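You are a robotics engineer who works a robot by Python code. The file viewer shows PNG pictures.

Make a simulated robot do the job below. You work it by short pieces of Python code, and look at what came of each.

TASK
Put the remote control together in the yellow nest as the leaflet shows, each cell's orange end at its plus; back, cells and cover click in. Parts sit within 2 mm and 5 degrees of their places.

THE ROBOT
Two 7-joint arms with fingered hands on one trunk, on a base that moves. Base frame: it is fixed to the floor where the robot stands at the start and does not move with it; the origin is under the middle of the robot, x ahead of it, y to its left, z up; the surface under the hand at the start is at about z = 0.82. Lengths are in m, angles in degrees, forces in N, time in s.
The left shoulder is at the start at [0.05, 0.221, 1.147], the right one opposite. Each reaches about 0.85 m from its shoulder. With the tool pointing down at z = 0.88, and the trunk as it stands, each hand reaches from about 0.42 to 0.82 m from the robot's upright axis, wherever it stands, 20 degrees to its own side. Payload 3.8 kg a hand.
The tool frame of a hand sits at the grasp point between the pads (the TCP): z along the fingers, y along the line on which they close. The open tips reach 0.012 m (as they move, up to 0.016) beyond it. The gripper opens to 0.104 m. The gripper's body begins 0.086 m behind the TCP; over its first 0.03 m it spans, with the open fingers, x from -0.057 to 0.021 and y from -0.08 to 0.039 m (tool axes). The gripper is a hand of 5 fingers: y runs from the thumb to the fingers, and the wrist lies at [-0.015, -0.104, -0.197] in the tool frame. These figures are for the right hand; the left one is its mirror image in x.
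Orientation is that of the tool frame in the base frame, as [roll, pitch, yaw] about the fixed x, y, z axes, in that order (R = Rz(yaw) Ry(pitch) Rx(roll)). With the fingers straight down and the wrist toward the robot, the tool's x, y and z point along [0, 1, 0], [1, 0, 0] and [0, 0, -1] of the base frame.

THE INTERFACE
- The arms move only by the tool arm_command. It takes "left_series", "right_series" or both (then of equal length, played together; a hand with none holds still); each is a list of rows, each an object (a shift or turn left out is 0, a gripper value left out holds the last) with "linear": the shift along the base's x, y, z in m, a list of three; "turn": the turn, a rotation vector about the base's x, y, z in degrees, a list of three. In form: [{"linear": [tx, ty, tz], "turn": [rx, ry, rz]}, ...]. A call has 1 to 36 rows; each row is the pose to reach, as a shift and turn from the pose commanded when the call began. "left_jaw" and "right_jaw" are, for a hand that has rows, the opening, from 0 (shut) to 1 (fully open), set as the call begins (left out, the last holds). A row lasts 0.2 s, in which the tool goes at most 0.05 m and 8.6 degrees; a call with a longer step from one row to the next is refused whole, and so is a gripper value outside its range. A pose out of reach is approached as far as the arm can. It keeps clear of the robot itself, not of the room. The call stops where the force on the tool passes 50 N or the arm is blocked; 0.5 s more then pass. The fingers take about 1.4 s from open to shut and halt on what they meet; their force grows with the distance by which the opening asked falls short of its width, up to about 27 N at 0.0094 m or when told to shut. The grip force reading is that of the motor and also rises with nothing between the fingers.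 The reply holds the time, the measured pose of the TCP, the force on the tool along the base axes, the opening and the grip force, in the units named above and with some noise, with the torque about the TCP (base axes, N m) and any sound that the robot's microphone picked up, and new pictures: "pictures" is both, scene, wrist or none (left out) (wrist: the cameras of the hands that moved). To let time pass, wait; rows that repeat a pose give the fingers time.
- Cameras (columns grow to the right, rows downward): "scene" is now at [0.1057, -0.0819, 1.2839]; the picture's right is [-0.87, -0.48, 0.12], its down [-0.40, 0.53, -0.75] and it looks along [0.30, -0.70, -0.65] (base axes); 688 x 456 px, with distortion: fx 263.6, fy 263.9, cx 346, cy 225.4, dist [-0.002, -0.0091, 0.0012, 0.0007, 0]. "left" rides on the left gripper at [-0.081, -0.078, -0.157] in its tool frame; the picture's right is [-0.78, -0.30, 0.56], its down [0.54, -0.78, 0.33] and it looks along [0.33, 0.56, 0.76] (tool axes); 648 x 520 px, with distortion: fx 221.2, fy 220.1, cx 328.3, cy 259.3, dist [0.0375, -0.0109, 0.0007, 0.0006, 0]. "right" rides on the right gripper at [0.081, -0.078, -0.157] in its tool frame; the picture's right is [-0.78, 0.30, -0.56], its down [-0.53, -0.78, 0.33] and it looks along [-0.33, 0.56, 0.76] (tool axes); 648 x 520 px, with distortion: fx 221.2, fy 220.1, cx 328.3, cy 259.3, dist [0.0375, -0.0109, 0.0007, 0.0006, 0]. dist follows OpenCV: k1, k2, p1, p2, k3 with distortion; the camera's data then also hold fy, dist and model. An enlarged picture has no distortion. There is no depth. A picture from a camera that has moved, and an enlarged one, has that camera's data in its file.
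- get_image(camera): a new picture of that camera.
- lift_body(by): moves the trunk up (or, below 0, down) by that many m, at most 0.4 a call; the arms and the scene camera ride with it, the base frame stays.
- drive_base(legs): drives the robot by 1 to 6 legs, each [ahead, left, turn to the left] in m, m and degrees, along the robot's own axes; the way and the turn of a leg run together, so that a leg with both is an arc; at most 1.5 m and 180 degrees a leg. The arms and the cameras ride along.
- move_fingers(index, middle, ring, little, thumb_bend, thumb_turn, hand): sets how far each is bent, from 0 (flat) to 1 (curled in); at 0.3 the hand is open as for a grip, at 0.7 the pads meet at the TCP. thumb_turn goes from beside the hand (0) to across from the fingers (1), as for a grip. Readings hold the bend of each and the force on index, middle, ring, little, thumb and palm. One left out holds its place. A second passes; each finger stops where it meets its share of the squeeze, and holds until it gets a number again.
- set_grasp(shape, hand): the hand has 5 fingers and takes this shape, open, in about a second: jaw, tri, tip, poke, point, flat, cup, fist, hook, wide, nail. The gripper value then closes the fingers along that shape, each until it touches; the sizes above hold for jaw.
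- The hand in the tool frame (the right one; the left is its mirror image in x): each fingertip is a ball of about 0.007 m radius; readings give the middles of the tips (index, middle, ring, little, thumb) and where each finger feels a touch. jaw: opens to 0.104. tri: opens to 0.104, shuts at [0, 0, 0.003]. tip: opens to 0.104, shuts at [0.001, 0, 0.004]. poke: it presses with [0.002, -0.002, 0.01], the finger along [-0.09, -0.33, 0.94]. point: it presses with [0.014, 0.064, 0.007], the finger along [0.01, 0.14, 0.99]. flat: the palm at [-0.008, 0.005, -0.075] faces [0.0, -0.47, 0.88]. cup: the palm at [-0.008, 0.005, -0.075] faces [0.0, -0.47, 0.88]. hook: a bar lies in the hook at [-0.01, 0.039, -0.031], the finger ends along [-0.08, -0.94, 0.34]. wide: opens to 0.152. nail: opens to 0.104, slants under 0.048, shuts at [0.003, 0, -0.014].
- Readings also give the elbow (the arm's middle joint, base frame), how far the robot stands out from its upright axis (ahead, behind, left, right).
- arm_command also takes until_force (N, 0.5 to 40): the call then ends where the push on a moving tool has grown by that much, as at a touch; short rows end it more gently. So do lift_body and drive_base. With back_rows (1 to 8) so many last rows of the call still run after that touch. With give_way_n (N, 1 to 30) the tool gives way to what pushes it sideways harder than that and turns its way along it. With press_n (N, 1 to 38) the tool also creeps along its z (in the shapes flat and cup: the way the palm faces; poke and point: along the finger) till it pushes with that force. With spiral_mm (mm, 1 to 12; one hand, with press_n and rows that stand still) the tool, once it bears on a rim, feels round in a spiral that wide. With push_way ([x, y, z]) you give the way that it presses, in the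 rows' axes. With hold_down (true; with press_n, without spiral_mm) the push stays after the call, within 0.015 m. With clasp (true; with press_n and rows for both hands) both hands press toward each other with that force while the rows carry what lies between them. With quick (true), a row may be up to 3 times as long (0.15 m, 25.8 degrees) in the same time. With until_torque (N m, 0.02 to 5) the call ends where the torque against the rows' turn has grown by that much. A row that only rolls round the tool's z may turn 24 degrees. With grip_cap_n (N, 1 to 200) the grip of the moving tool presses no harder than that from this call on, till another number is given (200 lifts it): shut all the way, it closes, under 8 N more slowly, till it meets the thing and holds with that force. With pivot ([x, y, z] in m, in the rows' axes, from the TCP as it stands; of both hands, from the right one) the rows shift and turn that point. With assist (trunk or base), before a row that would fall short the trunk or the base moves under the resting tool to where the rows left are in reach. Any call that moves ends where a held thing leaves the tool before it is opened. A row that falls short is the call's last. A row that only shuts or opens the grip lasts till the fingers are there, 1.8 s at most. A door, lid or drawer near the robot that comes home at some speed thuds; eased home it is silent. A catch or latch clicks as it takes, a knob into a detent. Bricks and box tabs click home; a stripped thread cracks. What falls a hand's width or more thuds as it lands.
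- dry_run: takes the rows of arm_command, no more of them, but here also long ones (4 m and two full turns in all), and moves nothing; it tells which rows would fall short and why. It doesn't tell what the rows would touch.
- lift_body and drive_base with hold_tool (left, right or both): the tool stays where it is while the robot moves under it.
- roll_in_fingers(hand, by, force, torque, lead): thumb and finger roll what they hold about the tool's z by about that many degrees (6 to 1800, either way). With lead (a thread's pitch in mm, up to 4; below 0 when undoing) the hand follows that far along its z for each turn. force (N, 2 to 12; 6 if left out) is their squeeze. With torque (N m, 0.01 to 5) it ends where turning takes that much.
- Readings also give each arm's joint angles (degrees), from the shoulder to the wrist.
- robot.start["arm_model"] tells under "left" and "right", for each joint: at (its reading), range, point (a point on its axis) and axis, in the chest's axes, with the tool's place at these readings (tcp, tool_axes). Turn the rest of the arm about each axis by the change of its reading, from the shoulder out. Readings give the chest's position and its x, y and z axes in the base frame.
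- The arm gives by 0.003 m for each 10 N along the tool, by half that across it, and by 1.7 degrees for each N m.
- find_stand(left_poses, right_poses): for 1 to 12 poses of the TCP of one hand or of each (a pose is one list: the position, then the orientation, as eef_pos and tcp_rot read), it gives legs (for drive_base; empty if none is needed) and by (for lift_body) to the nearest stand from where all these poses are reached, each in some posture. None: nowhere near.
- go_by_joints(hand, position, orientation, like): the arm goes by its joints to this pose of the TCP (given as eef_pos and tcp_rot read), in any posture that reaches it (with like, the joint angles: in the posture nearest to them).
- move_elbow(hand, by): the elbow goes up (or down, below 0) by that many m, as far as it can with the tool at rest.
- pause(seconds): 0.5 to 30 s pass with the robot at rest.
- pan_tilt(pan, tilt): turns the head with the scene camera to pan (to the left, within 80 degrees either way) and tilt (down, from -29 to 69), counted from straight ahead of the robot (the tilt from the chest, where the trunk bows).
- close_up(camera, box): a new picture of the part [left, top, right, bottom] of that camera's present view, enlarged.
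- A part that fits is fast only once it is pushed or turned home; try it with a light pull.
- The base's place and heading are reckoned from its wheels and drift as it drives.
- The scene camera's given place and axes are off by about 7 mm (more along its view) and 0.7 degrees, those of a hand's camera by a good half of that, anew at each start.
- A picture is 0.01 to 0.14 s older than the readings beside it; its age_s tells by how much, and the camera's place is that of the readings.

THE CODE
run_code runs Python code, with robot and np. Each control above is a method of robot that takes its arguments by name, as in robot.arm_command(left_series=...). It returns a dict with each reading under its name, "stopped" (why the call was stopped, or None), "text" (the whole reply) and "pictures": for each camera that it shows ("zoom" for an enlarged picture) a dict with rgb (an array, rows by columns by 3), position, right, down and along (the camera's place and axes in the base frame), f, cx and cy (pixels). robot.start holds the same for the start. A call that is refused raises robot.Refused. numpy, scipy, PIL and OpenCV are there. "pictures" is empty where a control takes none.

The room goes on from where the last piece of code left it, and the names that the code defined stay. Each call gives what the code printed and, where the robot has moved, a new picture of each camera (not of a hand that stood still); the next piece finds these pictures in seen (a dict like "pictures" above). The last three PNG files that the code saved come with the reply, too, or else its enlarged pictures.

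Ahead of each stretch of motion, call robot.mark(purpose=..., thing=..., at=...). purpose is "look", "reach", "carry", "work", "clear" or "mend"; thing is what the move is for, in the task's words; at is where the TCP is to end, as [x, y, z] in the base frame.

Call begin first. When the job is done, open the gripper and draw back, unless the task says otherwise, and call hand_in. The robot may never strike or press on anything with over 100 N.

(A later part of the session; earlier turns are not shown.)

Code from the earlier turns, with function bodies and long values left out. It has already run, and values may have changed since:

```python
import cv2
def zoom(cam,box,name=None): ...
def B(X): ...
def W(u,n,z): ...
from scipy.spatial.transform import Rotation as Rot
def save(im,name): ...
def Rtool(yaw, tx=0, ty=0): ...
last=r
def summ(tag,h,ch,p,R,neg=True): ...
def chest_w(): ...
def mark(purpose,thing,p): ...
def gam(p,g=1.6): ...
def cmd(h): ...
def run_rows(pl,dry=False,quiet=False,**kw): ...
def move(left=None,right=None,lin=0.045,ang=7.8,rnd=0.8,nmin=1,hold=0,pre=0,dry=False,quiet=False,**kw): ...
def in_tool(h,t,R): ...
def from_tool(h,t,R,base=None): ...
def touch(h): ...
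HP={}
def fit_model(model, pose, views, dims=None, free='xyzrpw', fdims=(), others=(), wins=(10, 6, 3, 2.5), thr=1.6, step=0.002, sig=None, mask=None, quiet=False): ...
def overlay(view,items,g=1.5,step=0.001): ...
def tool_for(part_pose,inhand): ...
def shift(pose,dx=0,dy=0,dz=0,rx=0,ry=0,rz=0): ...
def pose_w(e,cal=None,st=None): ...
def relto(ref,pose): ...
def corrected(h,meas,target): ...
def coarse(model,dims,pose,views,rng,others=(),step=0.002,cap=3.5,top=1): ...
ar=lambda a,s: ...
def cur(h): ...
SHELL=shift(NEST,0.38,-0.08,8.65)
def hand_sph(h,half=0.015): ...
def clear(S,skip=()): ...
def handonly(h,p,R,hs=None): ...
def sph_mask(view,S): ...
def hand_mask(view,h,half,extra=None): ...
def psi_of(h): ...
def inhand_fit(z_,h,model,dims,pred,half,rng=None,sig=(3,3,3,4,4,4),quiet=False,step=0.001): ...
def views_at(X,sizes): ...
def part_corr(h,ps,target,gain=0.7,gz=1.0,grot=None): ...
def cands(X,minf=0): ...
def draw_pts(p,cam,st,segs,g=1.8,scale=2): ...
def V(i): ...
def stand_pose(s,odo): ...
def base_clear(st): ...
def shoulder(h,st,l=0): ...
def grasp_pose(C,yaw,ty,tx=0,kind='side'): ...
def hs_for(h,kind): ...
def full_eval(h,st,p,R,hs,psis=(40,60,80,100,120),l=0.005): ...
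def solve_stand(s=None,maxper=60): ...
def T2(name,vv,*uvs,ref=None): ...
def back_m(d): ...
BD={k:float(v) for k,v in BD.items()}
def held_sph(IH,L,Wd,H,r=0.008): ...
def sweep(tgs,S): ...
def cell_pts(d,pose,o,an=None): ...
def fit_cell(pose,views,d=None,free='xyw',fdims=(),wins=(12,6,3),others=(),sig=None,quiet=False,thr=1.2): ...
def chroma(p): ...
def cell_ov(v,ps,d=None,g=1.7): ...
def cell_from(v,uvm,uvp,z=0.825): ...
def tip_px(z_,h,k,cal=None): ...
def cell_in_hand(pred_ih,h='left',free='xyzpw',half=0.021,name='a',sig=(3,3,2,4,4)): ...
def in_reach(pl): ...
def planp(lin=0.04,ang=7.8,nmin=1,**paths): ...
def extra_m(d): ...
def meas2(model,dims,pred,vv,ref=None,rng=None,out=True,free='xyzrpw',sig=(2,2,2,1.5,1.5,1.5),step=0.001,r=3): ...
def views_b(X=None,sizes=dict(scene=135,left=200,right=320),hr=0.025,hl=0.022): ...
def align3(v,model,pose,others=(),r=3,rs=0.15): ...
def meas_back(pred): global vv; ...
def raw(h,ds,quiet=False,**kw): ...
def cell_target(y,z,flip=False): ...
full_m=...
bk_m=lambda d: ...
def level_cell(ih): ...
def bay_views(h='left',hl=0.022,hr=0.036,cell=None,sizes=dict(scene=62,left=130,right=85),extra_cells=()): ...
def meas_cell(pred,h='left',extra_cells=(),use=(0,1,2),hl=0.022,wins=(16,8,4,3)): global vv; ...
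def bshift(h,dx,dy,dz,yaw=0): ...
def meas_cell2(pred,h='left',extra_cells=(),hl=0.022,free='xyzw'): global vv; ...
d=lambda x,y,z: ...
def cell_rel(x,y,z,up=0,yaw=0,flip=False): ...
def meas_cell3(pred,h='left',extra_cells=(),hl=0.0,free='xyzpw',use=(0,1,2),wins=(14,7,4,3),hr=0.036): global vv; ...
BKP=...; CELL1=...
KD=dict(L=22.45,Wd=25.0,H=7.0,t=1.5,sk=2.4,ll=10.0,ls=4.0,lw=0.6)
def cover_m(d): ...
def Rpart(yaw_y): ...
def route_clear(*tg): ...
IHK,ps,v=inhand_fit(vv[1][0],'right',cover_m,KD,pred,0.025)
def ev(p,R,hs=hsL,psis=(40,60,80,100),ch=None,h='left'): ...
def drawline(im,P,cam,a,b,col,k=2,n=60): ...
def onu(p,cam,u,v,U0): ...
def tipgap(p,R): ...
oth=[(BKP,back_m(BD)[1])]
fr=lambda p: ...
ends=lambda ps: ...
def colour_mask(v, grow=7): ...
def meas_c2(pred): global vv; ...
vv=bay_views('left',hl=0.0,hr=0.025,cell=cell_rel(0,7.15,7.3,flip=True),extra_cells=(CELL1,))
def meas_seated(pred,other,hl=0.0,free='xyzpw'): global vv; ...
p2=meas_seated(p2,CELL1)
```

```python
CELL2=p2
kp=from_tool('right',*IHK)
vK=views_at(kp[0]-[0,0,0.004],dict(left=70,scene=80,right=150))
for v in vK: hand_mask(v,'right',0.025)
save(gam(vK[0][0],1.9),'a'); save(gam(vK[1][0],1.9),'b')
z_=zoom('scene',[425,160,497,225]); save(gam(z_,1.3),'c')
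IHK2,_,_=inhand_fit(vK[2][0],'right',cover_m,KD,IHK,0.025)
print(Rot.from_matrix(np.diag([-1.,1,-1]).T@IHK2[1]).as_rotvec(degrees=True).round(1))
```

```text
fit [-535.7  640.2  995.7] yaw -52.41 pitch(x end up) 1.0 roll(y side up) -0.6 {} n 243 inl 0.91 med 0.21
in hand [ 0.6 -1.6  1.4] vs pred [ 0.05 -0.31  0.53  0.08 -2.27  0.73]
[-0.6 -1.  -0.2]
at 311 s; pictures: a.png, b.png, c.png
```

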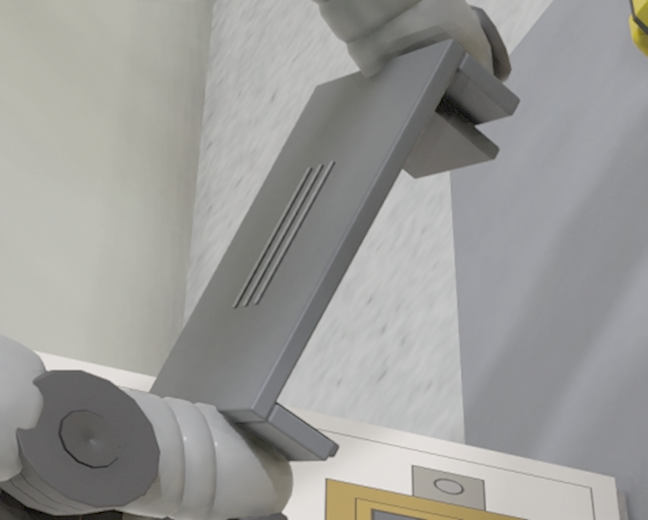

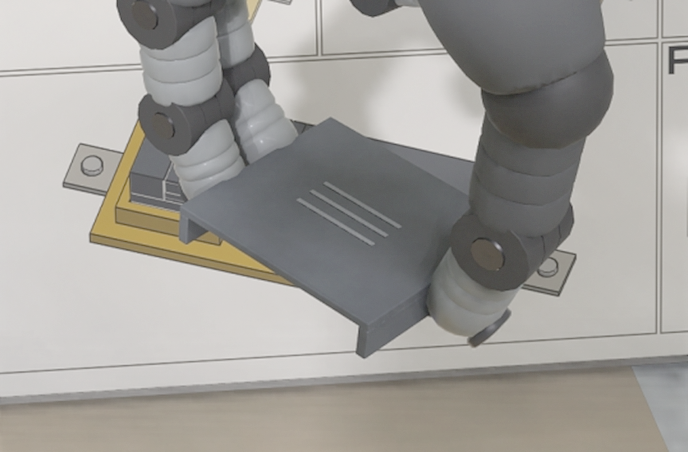

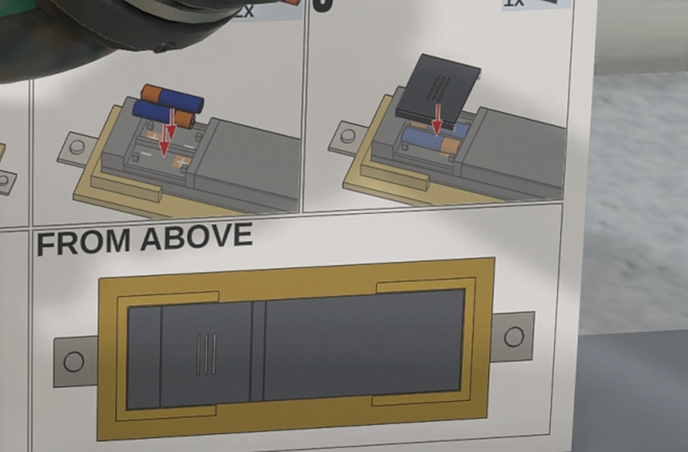

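```python
def joint_rot(model,dims,pose,vs,n=3):
    for v in vs: v[0].pop('_fix',None)
    for it in range(n):
        for v in vs:
            c=coarse(model,dims,pose,[v],dict(x=ar(3,0.5),y=ar(3,0.5),z=ar(3,0.5)),step=0.002) if it==0 else pose
            (t,R),_=fit_model(model,c,[v],dims,free='xyz',sig=(2,2,2),wins=(5,3),step=0.001,quiet=True)
            Rc,tc=pose_w(dict(p=v[0],cam=v[1],stand=v[2])); v[0]['_fix']=(Rc,tc+pose[0]-t)
        pose,_=fit_model(model,pose,vs,dims,wins=(5,3),step=0.001,sig=(1,1,1,3,3,3))
    return pose
kp2=joint_rot(cover_m,KD,from_tool('right',*IHK2),vK)
a,Ra=in_tool('right',*kp2); print((a*1000).round(1),Rot.from_matrix(np.diag([-1.,1,-1]).T@Ra).as_rotvec(degrees=True).round(1))
for v,nm in zip(vK,'abc'): save(overlay(v,[(cover_m(KD),kp2)],g=1.8,step=0.0005),nm)
IHK=(np.array([0.0006,-0.0014,0.0017]),Ra)
KT=lambda z,x=0,y=0: shift(BKP,-45.53+x,y,z)
TK=tool_for(KT(27),IHK); print(B(TK[0]).round(4))
pLv=(W(-0.175,0.655,1.0),Rtool(-85))
wl=[(W(-0.275,0.60,0.96),Rtool(-88)),pLv]
wr=[(W(-0.47,0.63,0.975),Rtool(27)),(W(-0.36,0.60,0.915),Rtool(5)),(TK[0]+[0,0,0.012],TK[1]),TK]
plL=planp(left=wl,lin=0.04)['left']; plR=planp(right=wr,lin=0.03)['right']
n=len(plR)+2; pl={'left':plL+[plL[-1]]*(n-len(plL)),'right':[cmd('right')]*2+plR}
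print(n,in_reach(pl))
hsR=hand_sph('right',0.025); hsL3=hand_sph('left',0.026)
for (p,R),(q,Q) in zip(pl['left'],pl['right']):
    SL=handonly('left',p,R,hsL3); SR=handonly('right',q,Q,hsR)
    dd_=(np.linalg.norm(SL[:,None,:3]-SR[None,:,:3],axis=2)-SL[:,None,3]-SR[None,:,3]).min()
    print(B(p).round(3),B(q).round(3),round(1000*clear(SL,skip=('table',))[0]),round(1000*clear(SR,skip=('table',))[0]),round(1000*dd_))
summ('cover seat','right',chest_w(),B(TK[0]),TK[1]); print(psi_of('right'))
```

```text
fit [-535.1  639.9  995.2] yaw -52.41 pitch(x end up) 1.0 roll(y side up) -0.0 {} n 702 inl 0.83 med 0.24
fit [-535.1  639.9  995.2] yaw -52.39 pitch(x end up) 1.0 roll(y side up) -0.0 {} n 706 inl 0.84 med 0.23
fit [-535.1  639.9  995.2] yaw -52.38 pitch(x end up) 1.0 roll(y side up) -0.0 {} n 706 inl 0.84 med 0.23
[ 0.6 -1.6  1.4] [-0.1 -1.  -0.2]
[-0.3263  0.5953  0.8687]
12 True
[-0.301  0.598  0.917] [-0.535  0.641  0.997] 96 174 162
[-0.284  0.601  0.94 ] [-0.535  0.641  0.997] 85 174 177
[-0.261  0.609  0.961] [-0.519  0.639  0.991] 66 173 180
[-0.235  0.622  0.975] [-0.494  0.634  0.983] 47 171 176
[-0.207  0.637  0.987] [-0.467  0.628  0.972] 40 169 176
[-0.186  0.649  0.996] [-0.44   0.622  0.959] 46 170 173
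[-0.175  0.655  1.   ] [-0.414  0.615  0.945] 50 173 161
[-0.175  0.655  1.   ] [-0.388  0.608  0.93 ] 50 177 139
[-0.175  0.655  1.   ] [-0.364  0.602  0.914] 50 172 121
[-0.175  0.655  1.   ] [-0.343  0.598  0.895] 50 155 110
[-0.175  0.655  1.   ] [-0.331  0.596  0.878] 50 145 106
[-0.175  0.655  1.   ] [-0.326  0.595  0.869] 50 140 106
cover seat psi 0 160 best 90 [ 92.   6. -97.  97.  46. -83.  94.] m 29.0 elbow [-0.67  0.46  1.11]
(np.float64(75.95119560739955), np.float64(0.40564892895839627))
at 313 s; pictures: scene, a.png, b.png, c.png
```

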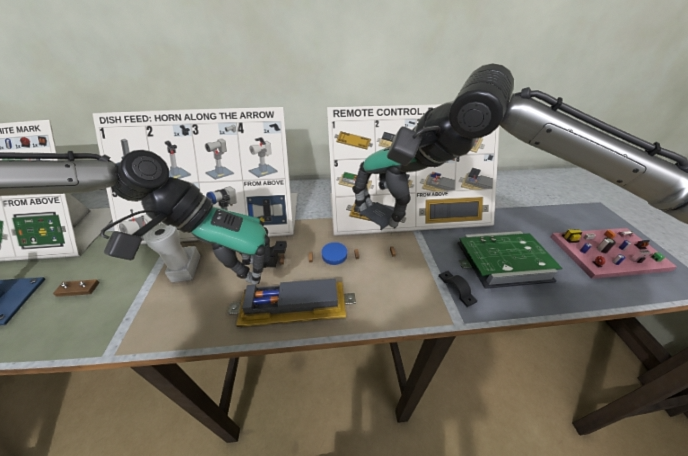

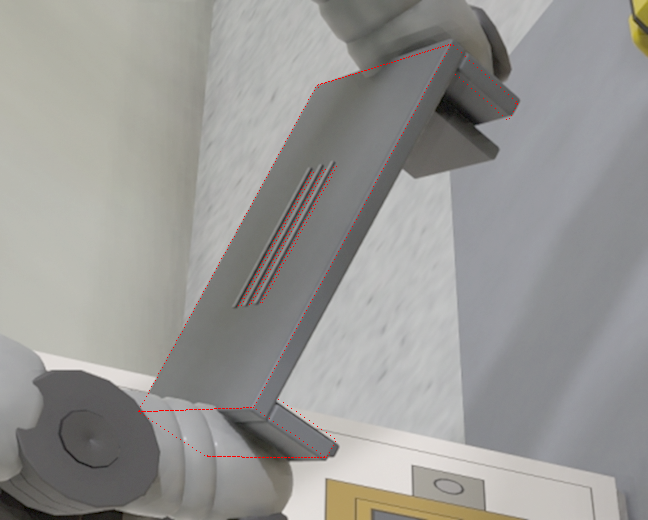

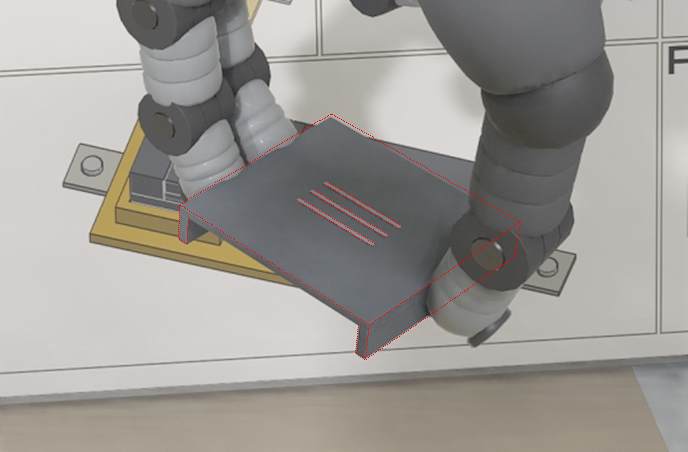

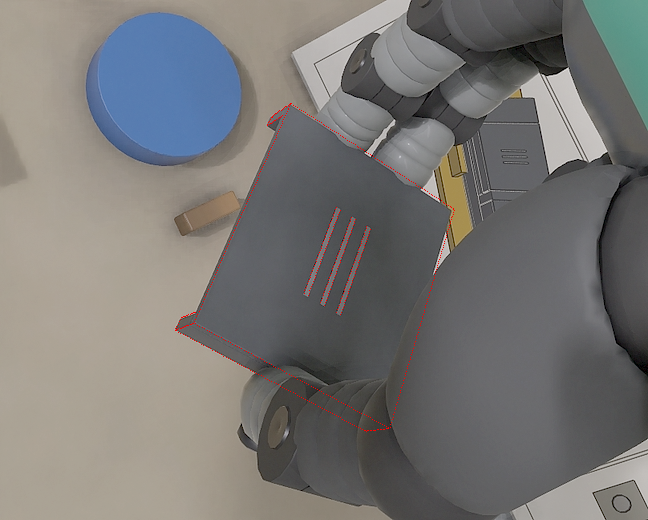

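```python
mark('carry','battery cover',tool_for(KT(14.5),IHK)[0])
r=run_rows(pl,left_jaw=0.5)
touch('right')
for c in ('right','left'): HP[c]=robot.get_image(camera=c)['pictures'][c]
fk_=lambda p:(relto(BKP,p)+[45.53,0,0,0,0,0]).round(2)
def meas_cover(pred,sizes=dict(scene=85,left=110,right=170),free='xyzrpw',rng=None,X=None):
    global vv
    vv=views_at(shift(BKP,-47,0,14)[0] if X is None else X,sizes); ps=pred
    cs=np.array([np.r_[shift(c,x)[0],0.0058] for c in (CELL1,CELL2) for x in np.linspace(-18,18,9)])
    for v in vv:
        hand_mask(v,'right',0.025); m=v[0]['_mask']; hand_mask(v,'left',0.026); v[0]['_mask']=m|v[0]['_mask']; v[0]['_hm']=v[0]['_mask'].copy()
    bo=[(BKP,back_m(BD)[1])]
    for it in range(2):
        al=[]
        for v in vv:
            v[0]['_mask']=v[0]['_hm']|sph_mask(v,cs); al.append(align3(v,bk_m,BKP,[(ps,cover_m(KD)[1])],r=3)); v[0]['_mask']=v[0]['_hm']
        c=coarse(cover_m,KD,ps,vv,rng or dict(x=ar(2.5,0.5),y=ar(2.5,0.5),z=ar(2.5,0.5),w=ar(1,0.5)),bo,step=0.002) if it==0 else ps
        sg=[s for ch,s in zip('xyzrpw',(2,2,2,1,1,1)) if ch in free]
        ps,_=fit_model(cover_m,c,vv,KD,free=free,wins=(3.5,2.5),sig=sg,others=bo,step=0.001,quiet=it==0)
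    print('pred',fk_(pred),'\nmeas',fk_(ps))
    for k in range(len(vv)): print('   w/o',vv[k][1],fk_(fit_model(cover_m,ps,vv[:k]+vv[k+1:],KD,free=free,wins=(3,2.5),sig=sg,others=bo,quiet=True,step=0.001)[0]),' align',al[k])
    for v,nm in zip(vv,'abc'): save(cv2.resize(overlay(v,[(cover_m(KD),ps),(back_m(BD),BKP)],g=1.8),None,fx=1.5,fy=1.5,interpolation=cv2.INTER_NEAREST),nm)
    return ps
ps=meas_cover(from_tool('right',*IHK))
```

```text
t 316.0 stopped: None
  left [-0.1717  0.6553  1.0005] yaw -84.9 tilt [ 0.1 -0.1] F [ 1.2  0.2 -0.7] w 0.0511 g 0.0 ff [0.1, 0.1, 0.1, 0.1, 0.0, 0.0] 
     q [-45.0, 121.6, 47.6, 83.7, 145.2, -69.6, -74.4] elb [0.016 0.344 1.23 ]
  right [-0.3289  0.594   0.8679] yaw 1.0 tilt [-0.2  0.9] F [-0.9 -0.5 -0.2] w 0.0434 g 12.0 ff [5.8, 6.1, 0.0, 0.1, 12.0, 0.0] 
     q [79.7, 7.1, -86.3, 97.9, 34.8, -90.0, 85.5] elb [-0.673  0.446  1.053]
  > left joints allow a turn about the tool's z of: [80.0, -210.0]
  > right joints allow a turn about the tool's z of: [80.0, -160.0]
right tips [[0.0091, 0.0276, 0.0044], [-0.0078, 0.028, 0.0047], [-0.0253, -0.0056, -0.0652], [-0.0372, -0.0059, -0.0703], [0.0013, -0.0317, 0.0028]] ['right_touch: [[0.0087, 0.0237, 0.0041], [-0.0083, 0.0228, 0.0043], -, -, [0.0008, -0.0261, 0.0026]]']
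fit [-327.6  593.6  865.4] yaw -89.52 pitch(x end up) -1.2 roll(y side up) 0.2 {} n 652 inl 0.79 med 0.49
pred [ 2.62 -1.36 26.12  0.17  0.08  0.14] 
meas [ 1.92 -0.33 25.36  0.35  1.4  -0.11]
   w/o scene [ 2.13 -0.29 25.15 -0.6  -0.2  -0.42]  align [-0.63 -0.18 -0.98  0.    0.   -0.23]
   w/o left [ 1.94 -0.42 25.6   0.57  1.92  0.06]  align [ 0.35 -0.23  0.69  0.    0.    0.  ]
   w/o right [ 1.87 -0.23 25.33  0.73  2.24  0.23]  align [ 0.94 -1.23 -0.39  0.   -0.   -0.13]
at 316 s; pictures: scene, right, left, a.png, b.png, c.png
```

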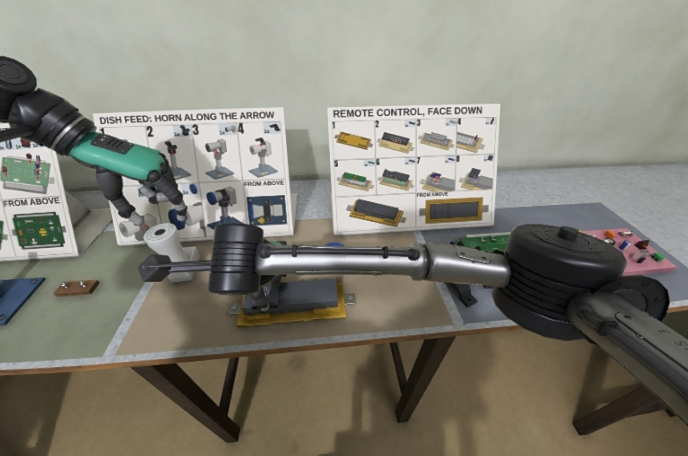

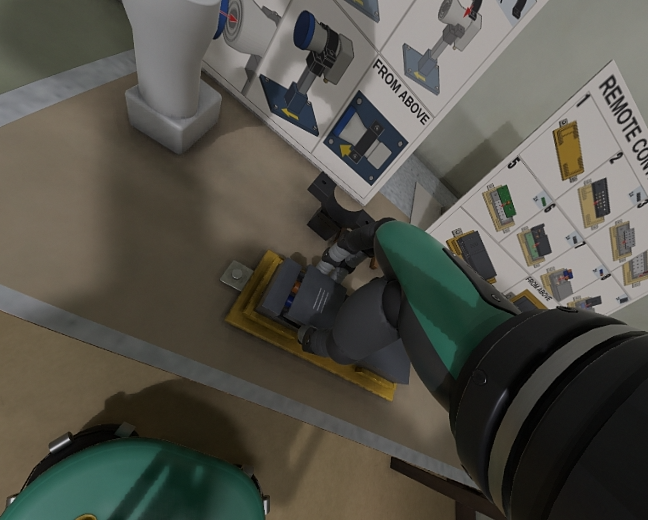

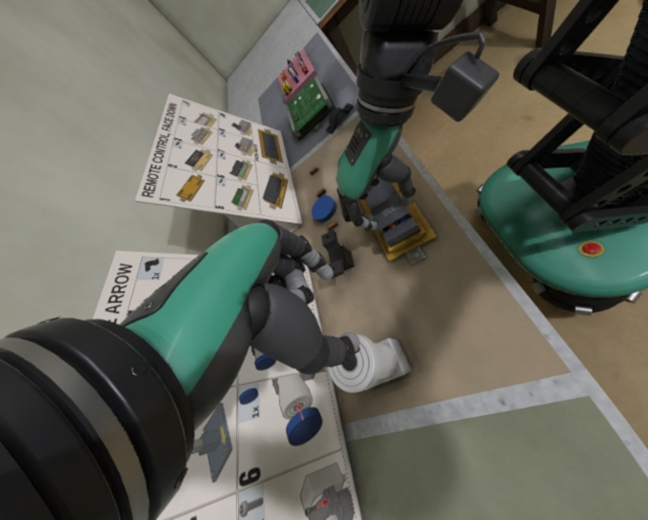

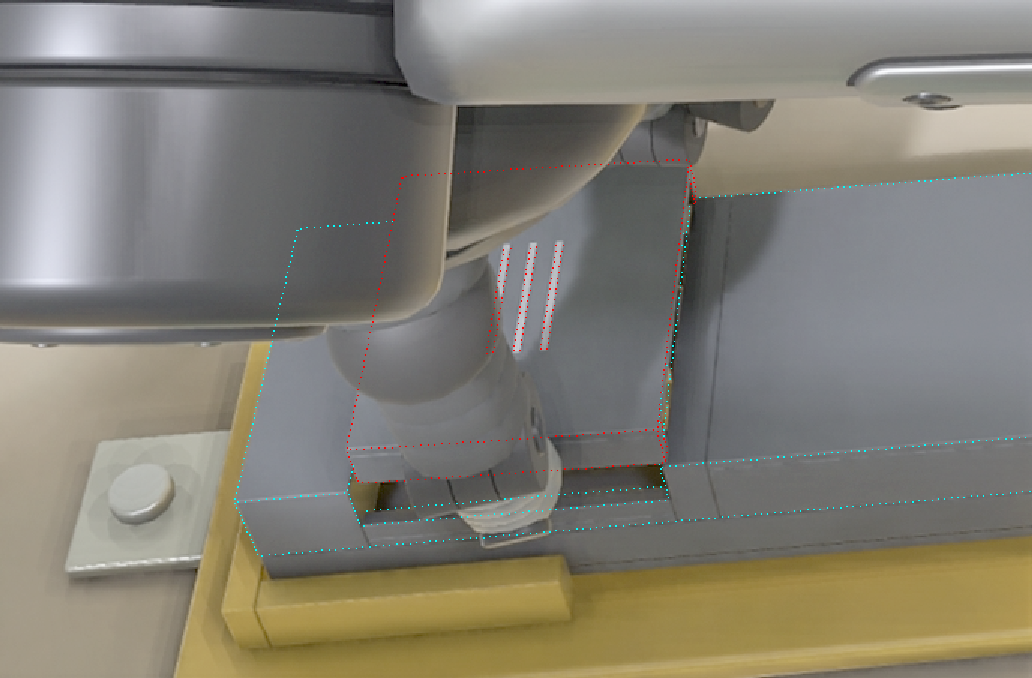

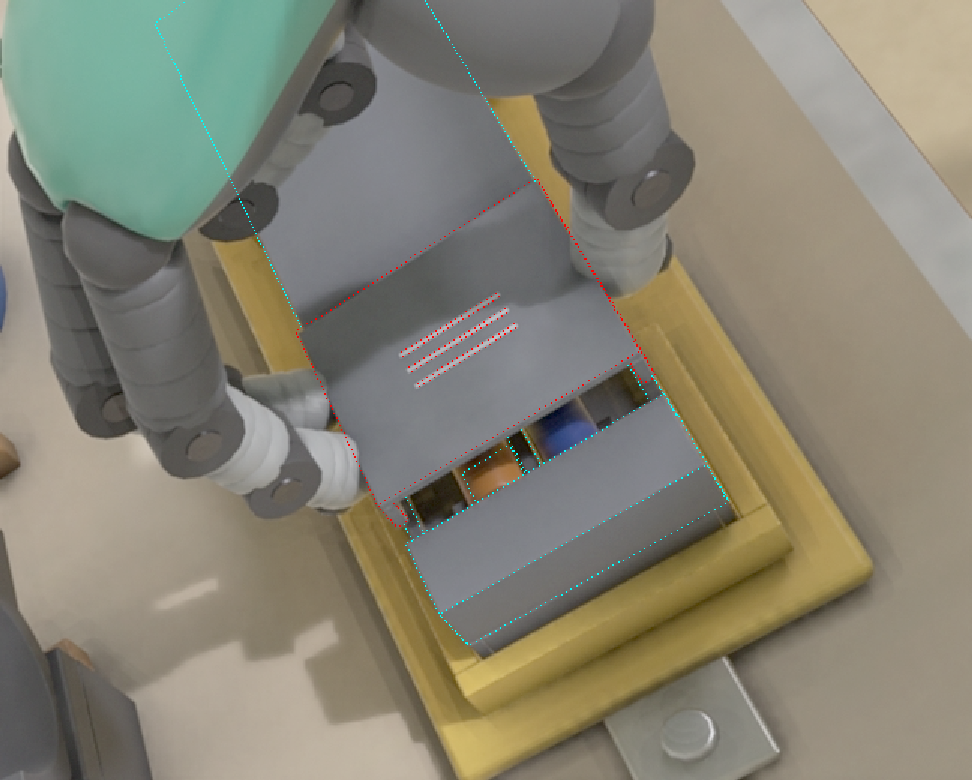

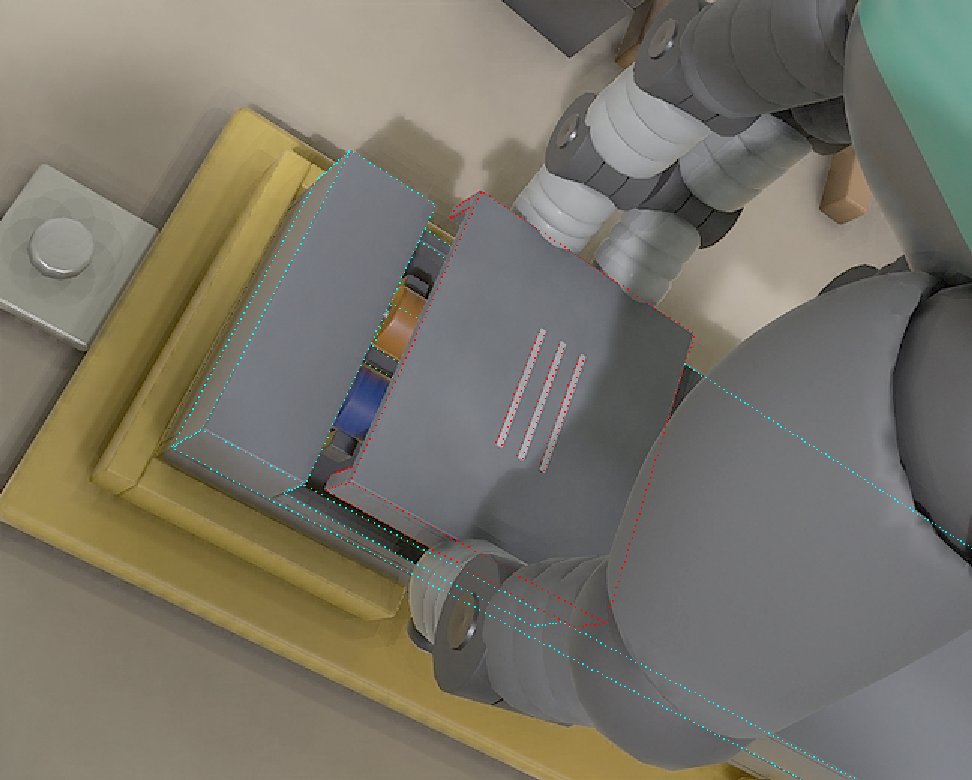

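```python
IHm=in_tool('right',*ps)
e=fk_(ps); tgt=shift(KT(e[2]-0.6,e[0]*0.28,e[1]*0.3),0,0,0,0.2,0.6,0)
T=corrected('right',ps,tgt)
r=move(right=[T],lin=0.004)
for c in ('right','left'): HP[c]=robot.get_image(camera=c)['pictures'][c]
ps=meas_cover(from_tool('right',*IHm))
```

```text
t 316.6 stopped: None
  right [-0.3262  0.594   0.8681] yaw 1.0 tilt [0. 0.] F [ 0.1  0.4 -0.1] w 0.0434 g 11.9 ff [5.9, 6.1, 0.1, 0.0, 12.0, 0.0] 
     q [80.0, 6.1, -86.4, 96.9, 35.2, -90.8, 84.9] elb [-0.671  0.448  1.057]
  > right joints allow a turn about the tool's z of: [80.0, -160.0]
fit [-325.2  593.7  866.2] yaw -89.34 pitch(x end up) -0.4 roll(y side up) 0.3 {} n 663 inl 0.81 med 0.48
pred [-0.78 -0.25 25.56  0.19  0.48 -0.12] 
meas [-0.49 -0.23 26.12  0.39  0.6   0.07]
   w/o scene [-0.2  -0.18 25.81 -0.72 -1.21 -0.4 ]  align [-0.06 -1.16  0.53  0.    0.   -0.24]
   w/o left [-0.45 -0.31 26.38  0.66  1.1   0.31]  align [ 0.51 -0.16  0.74  0.   -0.    0.04]
   w/o right [-0.53 -0.15 26.09  0.66  1.27  0.39]  align [ 0.93 -0.89 -0.71  0.    0.   -0.17]
at 317 s; pictures: scene, a.png, b.png, c.png
```

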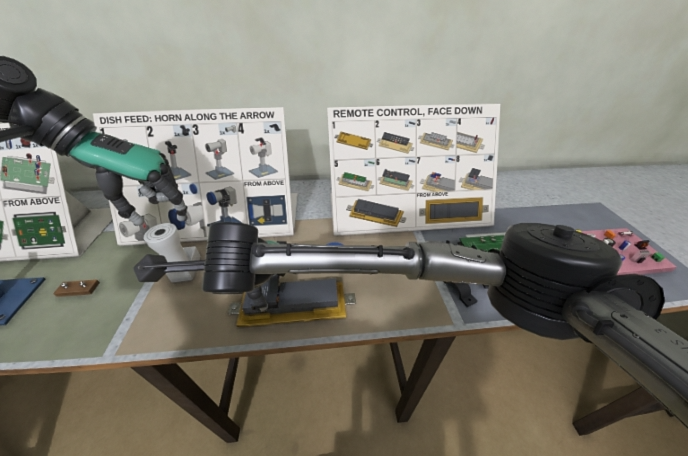

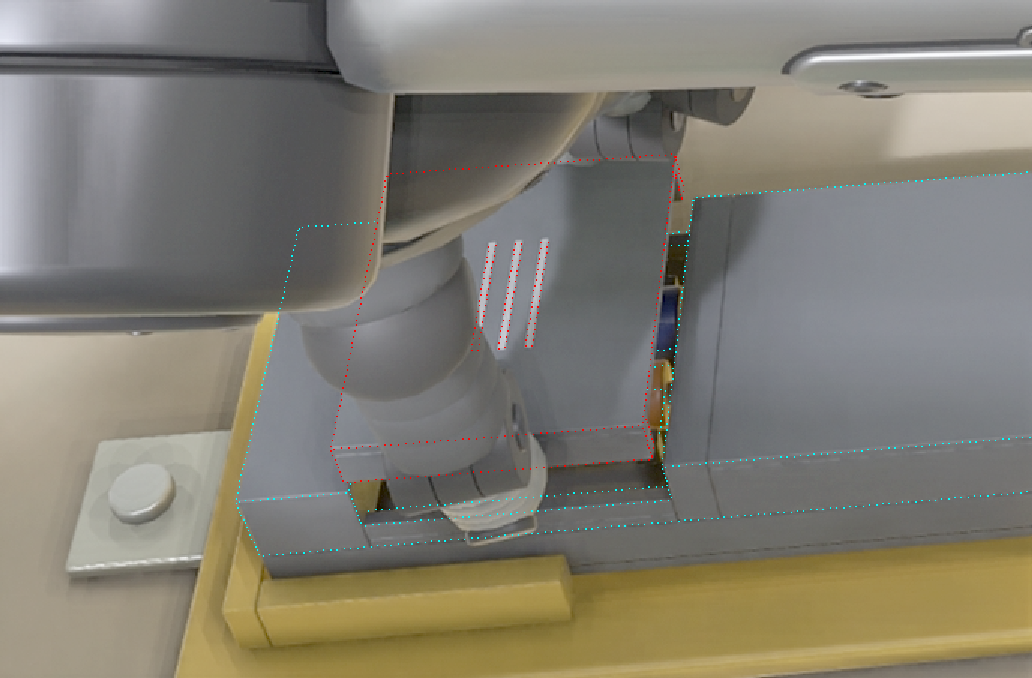

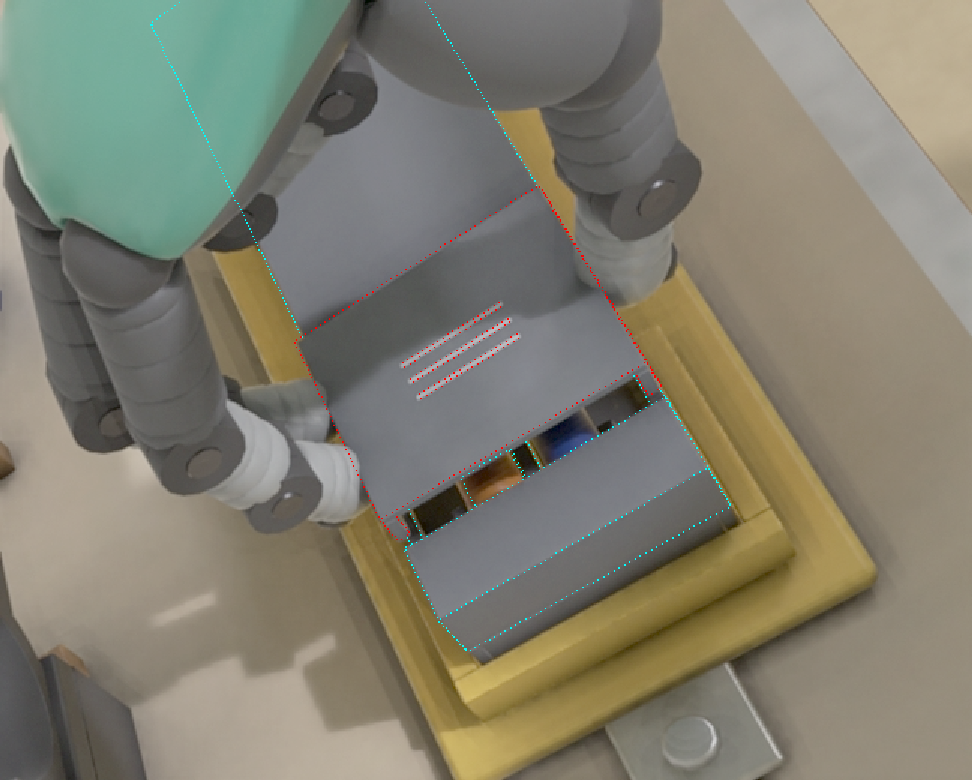

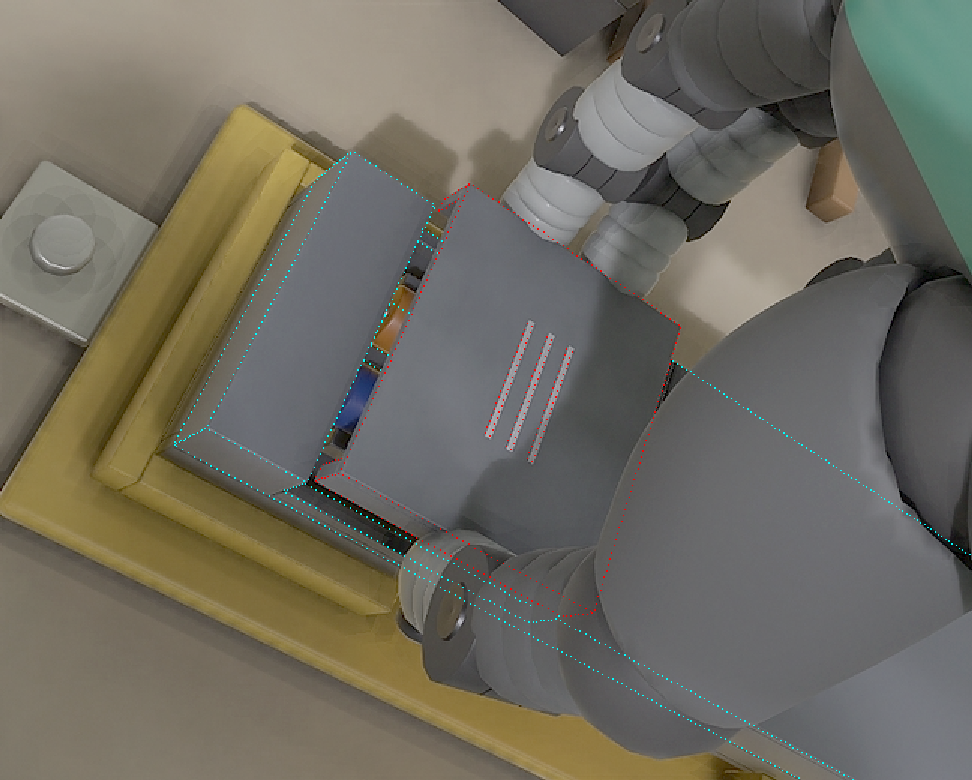

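```python
IHm=in_tool('right',*ps)
r=raw('right',[d(0.3,0.15,-1.5),d(0.3,0.15,-3),d(0.3,0.15,-5),d(0.3,0.15,-7)],until_force=2.5)
touch('right')
for c in ('right','left'): HP[c]=robot.get_image(camera=c)['pictures'][c]
ps=meas_cover(from_tool('right',*IHm))
```

```text
t 317.6 stopped: None
  right [-0.3255  0.5962  0.8628] yaw 1.0 tilt [-0.1  0. ] F [ 0.2 -0.  -0.2] w 0.0434 g 11.9 ff [5.9, 6.1, 0.0, 0.0, 12.0, 0.0] 
     q [79.5, 5.8, -86.9, 96.3, 34.5, -90.3, 85.1] elb [-0.666  0.446  1.049]
  > right joints allow a turn about the tool's z of: [80.0, -160.0]
right tips [[0.0091, 0.0276, 0.0044], [-0.0078, 0.028, 0.0047], [-0.0253, -0.0056, -0.0652], [-0.0372, -0.0059, -0.0703], [0.0013, -0.0317, 0.0028]] ['right_touch: [[0.0094, 0.0234, 0.0038], [-0.0077, 0.0234, 0.0039], -, -, [0.0, -0.0264, 0.0026]]']
fit [-326.3  594.6  858.6] yaw -89.71 pitch(x end up) 0.7 roll(y side up) -0.8 {} n 625 inl 0.74 med 0.35
pred [-1.19  1.9  20.87  0.46  0.6   0.07] 
meas [ 0.61  0.73 18.59 -0.67 -0.55 -0.31]
   w/o scene [ 0.24  0.51 19.28 -0.67 -1.3  -0.41]  align [-2.18  1.04 -2.87 -0.    0.   -0.09]
   w/o left [ 0.68  0.89 18.39 -0.2  -1.31 -0.25]  align [-1.11 -0.7   1.78 -0.   -0.   -0.08]
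   w/o right [ 0.65  0.71 18.55 -0.92 -0.59 -0.43]  align [ 0.87  0.48 -0.24  0.    0.    0.03]
at 318 s; pictures: scene, right, a.png, b.png, c.png
```

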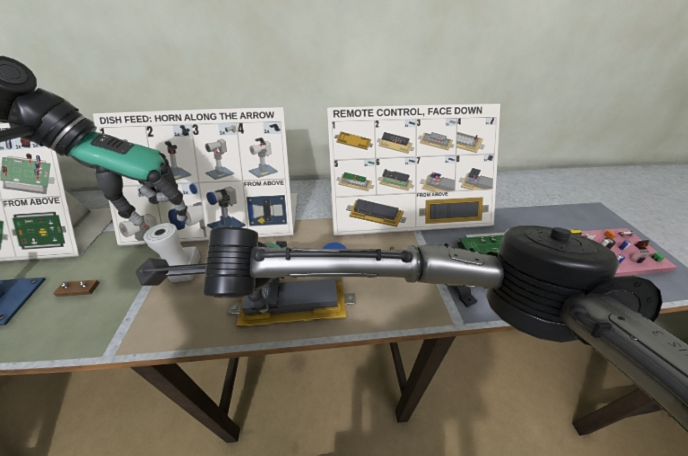

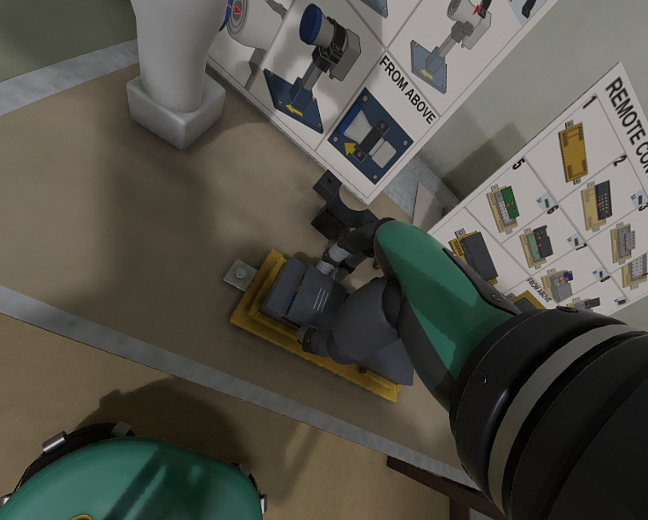

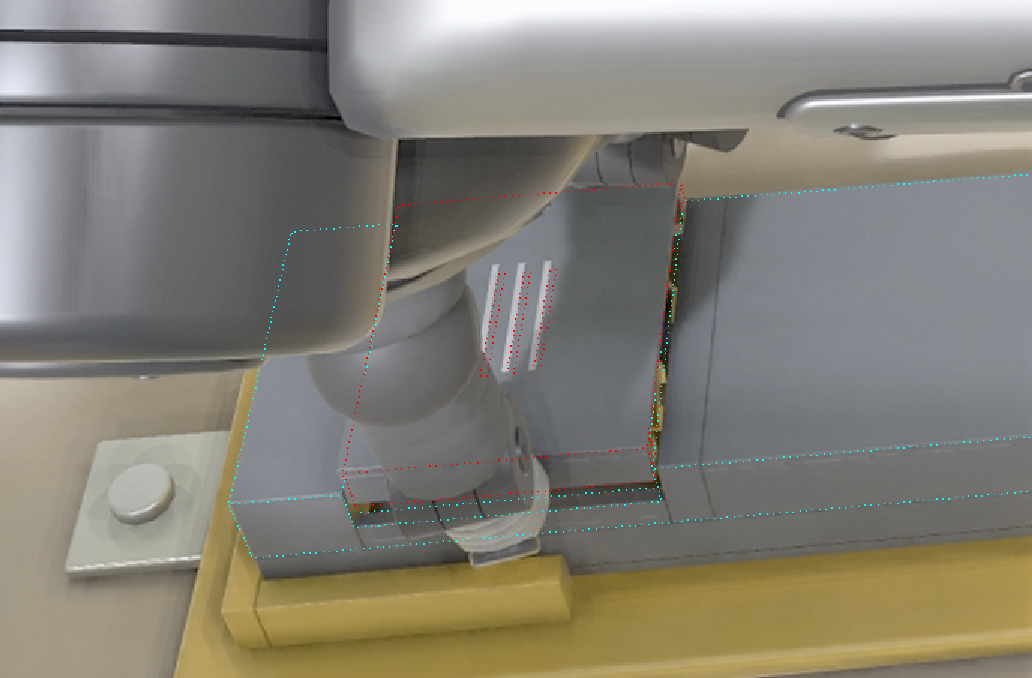

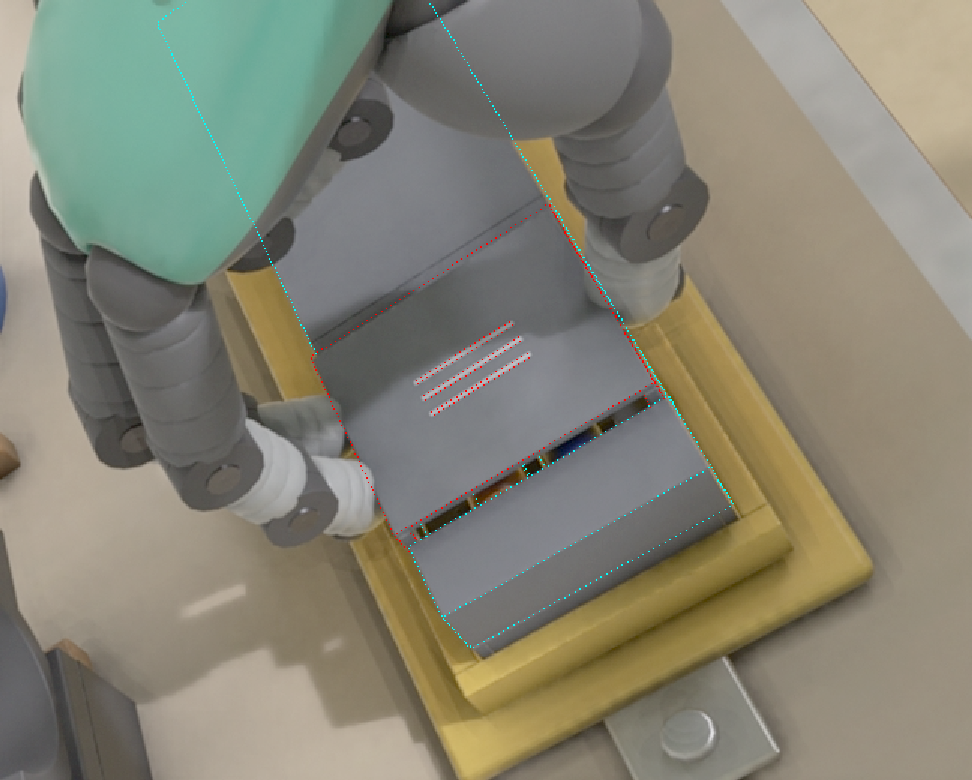

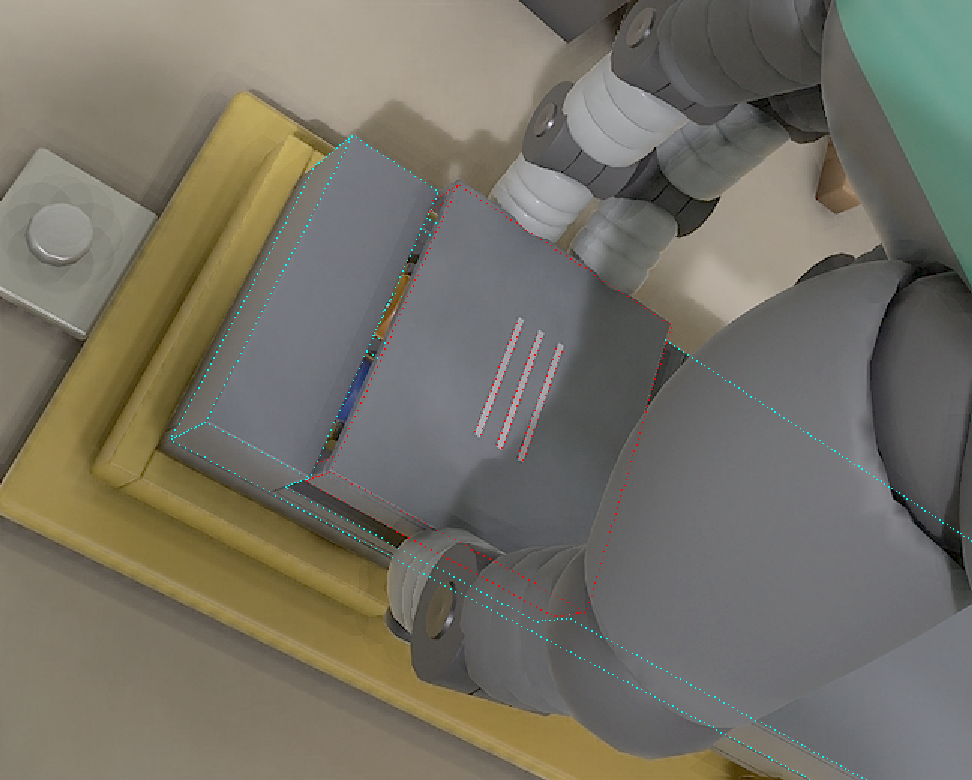

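```python
print(chest_w()[0].round(4))
def meas_cover2(pred,sizes=dict(scene=105,left=125,right=190),free='xyzrpw',rng=None,hr=0.025):
    global vv
    vv=views_at(shift(BKP,-47,0,10)[0],sizes); ps=pred
    inner=np.array([np.r_[shift(BKP,-45.5+x,y,8)[0],0.009] for x in np.linspace(-16,16,5) for y in np.linspace(-16,16,5)])
    for v in vv:
        hand_mask(v,'right',hr); m=v[0]['_mask']; hand_mask(v,'left',0.026); v[0]['_hm']=m|v[0]['_mask']
    bo=[(BKP,back_m(BD)[1])]
    for it in range(2):
        al=[]
        for v in vv:
            cs=np.array([np.r_[shift(ps,x,y,-3)[0],0.009] for x in np.linspace(-17,17,6) for y in np.linspace(-19,19,6)])
            v[0]['_mask']=v[0]['_hm']|sph_mask(v,np.vstack([cs,inner])); al.append(align3(v,full_m,SHELL,[(ps,cover_m(KD)[1])],r=3)); v[0]['_mask']=v[0]['_hm']
        c=coarse(cover_m,KD,ps,vv,rng or dict(x=ar(2,0.5),y=ar(2,0.5),z=ar(2.5,0.5),w=ar(0.5,0.5)),bo,step=0.002) if it==0 else ps
        sg=[s for ch,s in zip('xyzrpw',(2,2,2,1,1,1)) if ch in free]
        ps,_=fit_model(cover_m,c,vv,KD,free=free,wins=(3,2.5),sig=sg,others=bo,step=0.001,quiet=it==0)
    print('pred',fk_(pred),'\nmeas',fk_(ps))
    for k in range(len(vv)): print('   w/o',vv[k][1],fk_(fit_model(cover_m,ps,vv[:k]+vv[k+1:],KD,free=free,wins=(3,2.5),sig=sg,others=bo,quiet=True,step=0.001)[0]),' align',al[k])
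    for v,nm in zip(vv,'abc'): save(cv2.resize(overlay(v,[(cover_m(KD),ps),(full_m({}),SHELL)],g=1.8),None,fx=1.5,fy=1.5,interpolation=cv2.INTER_NEAREST),nm)
    return ps
ps=meas_cover2(KT(19.6,0,0.6))
```

```text
[-0.3548 -0.2862  1.149 ]
fit [-325.6  594.   859.8] yaw -90.33 pitch(x end up) 2.4 roll(y side up) -1.6 {} n 624 inl 0.71 med 0.70
pred [ 0.   0.6 19.6  0.   0.   0. ] 
meas [-0.09  0.08 19.76 -1.55 -2.26 -0.96]
   w/o scene [ 0.49  0.69 18.72 -0.62 -2.34 -0.45]  align [ 1.22 -4.55  5.76  0.    0.    0.02]
   w/o left [-0.32 -0.09 20.51 -0.06 -0.52 -0.69]  align [-0.11 -0.74  0.91  0.    0.   -0.03]
   w/o right [-0.52  0.1  19.82 -0.88 -0.93 -0.59]  align [ 1.34  1.16 -1.28  0.    0.    0.28]
at 318 s; pictures: a.png, b.png, c.png
```

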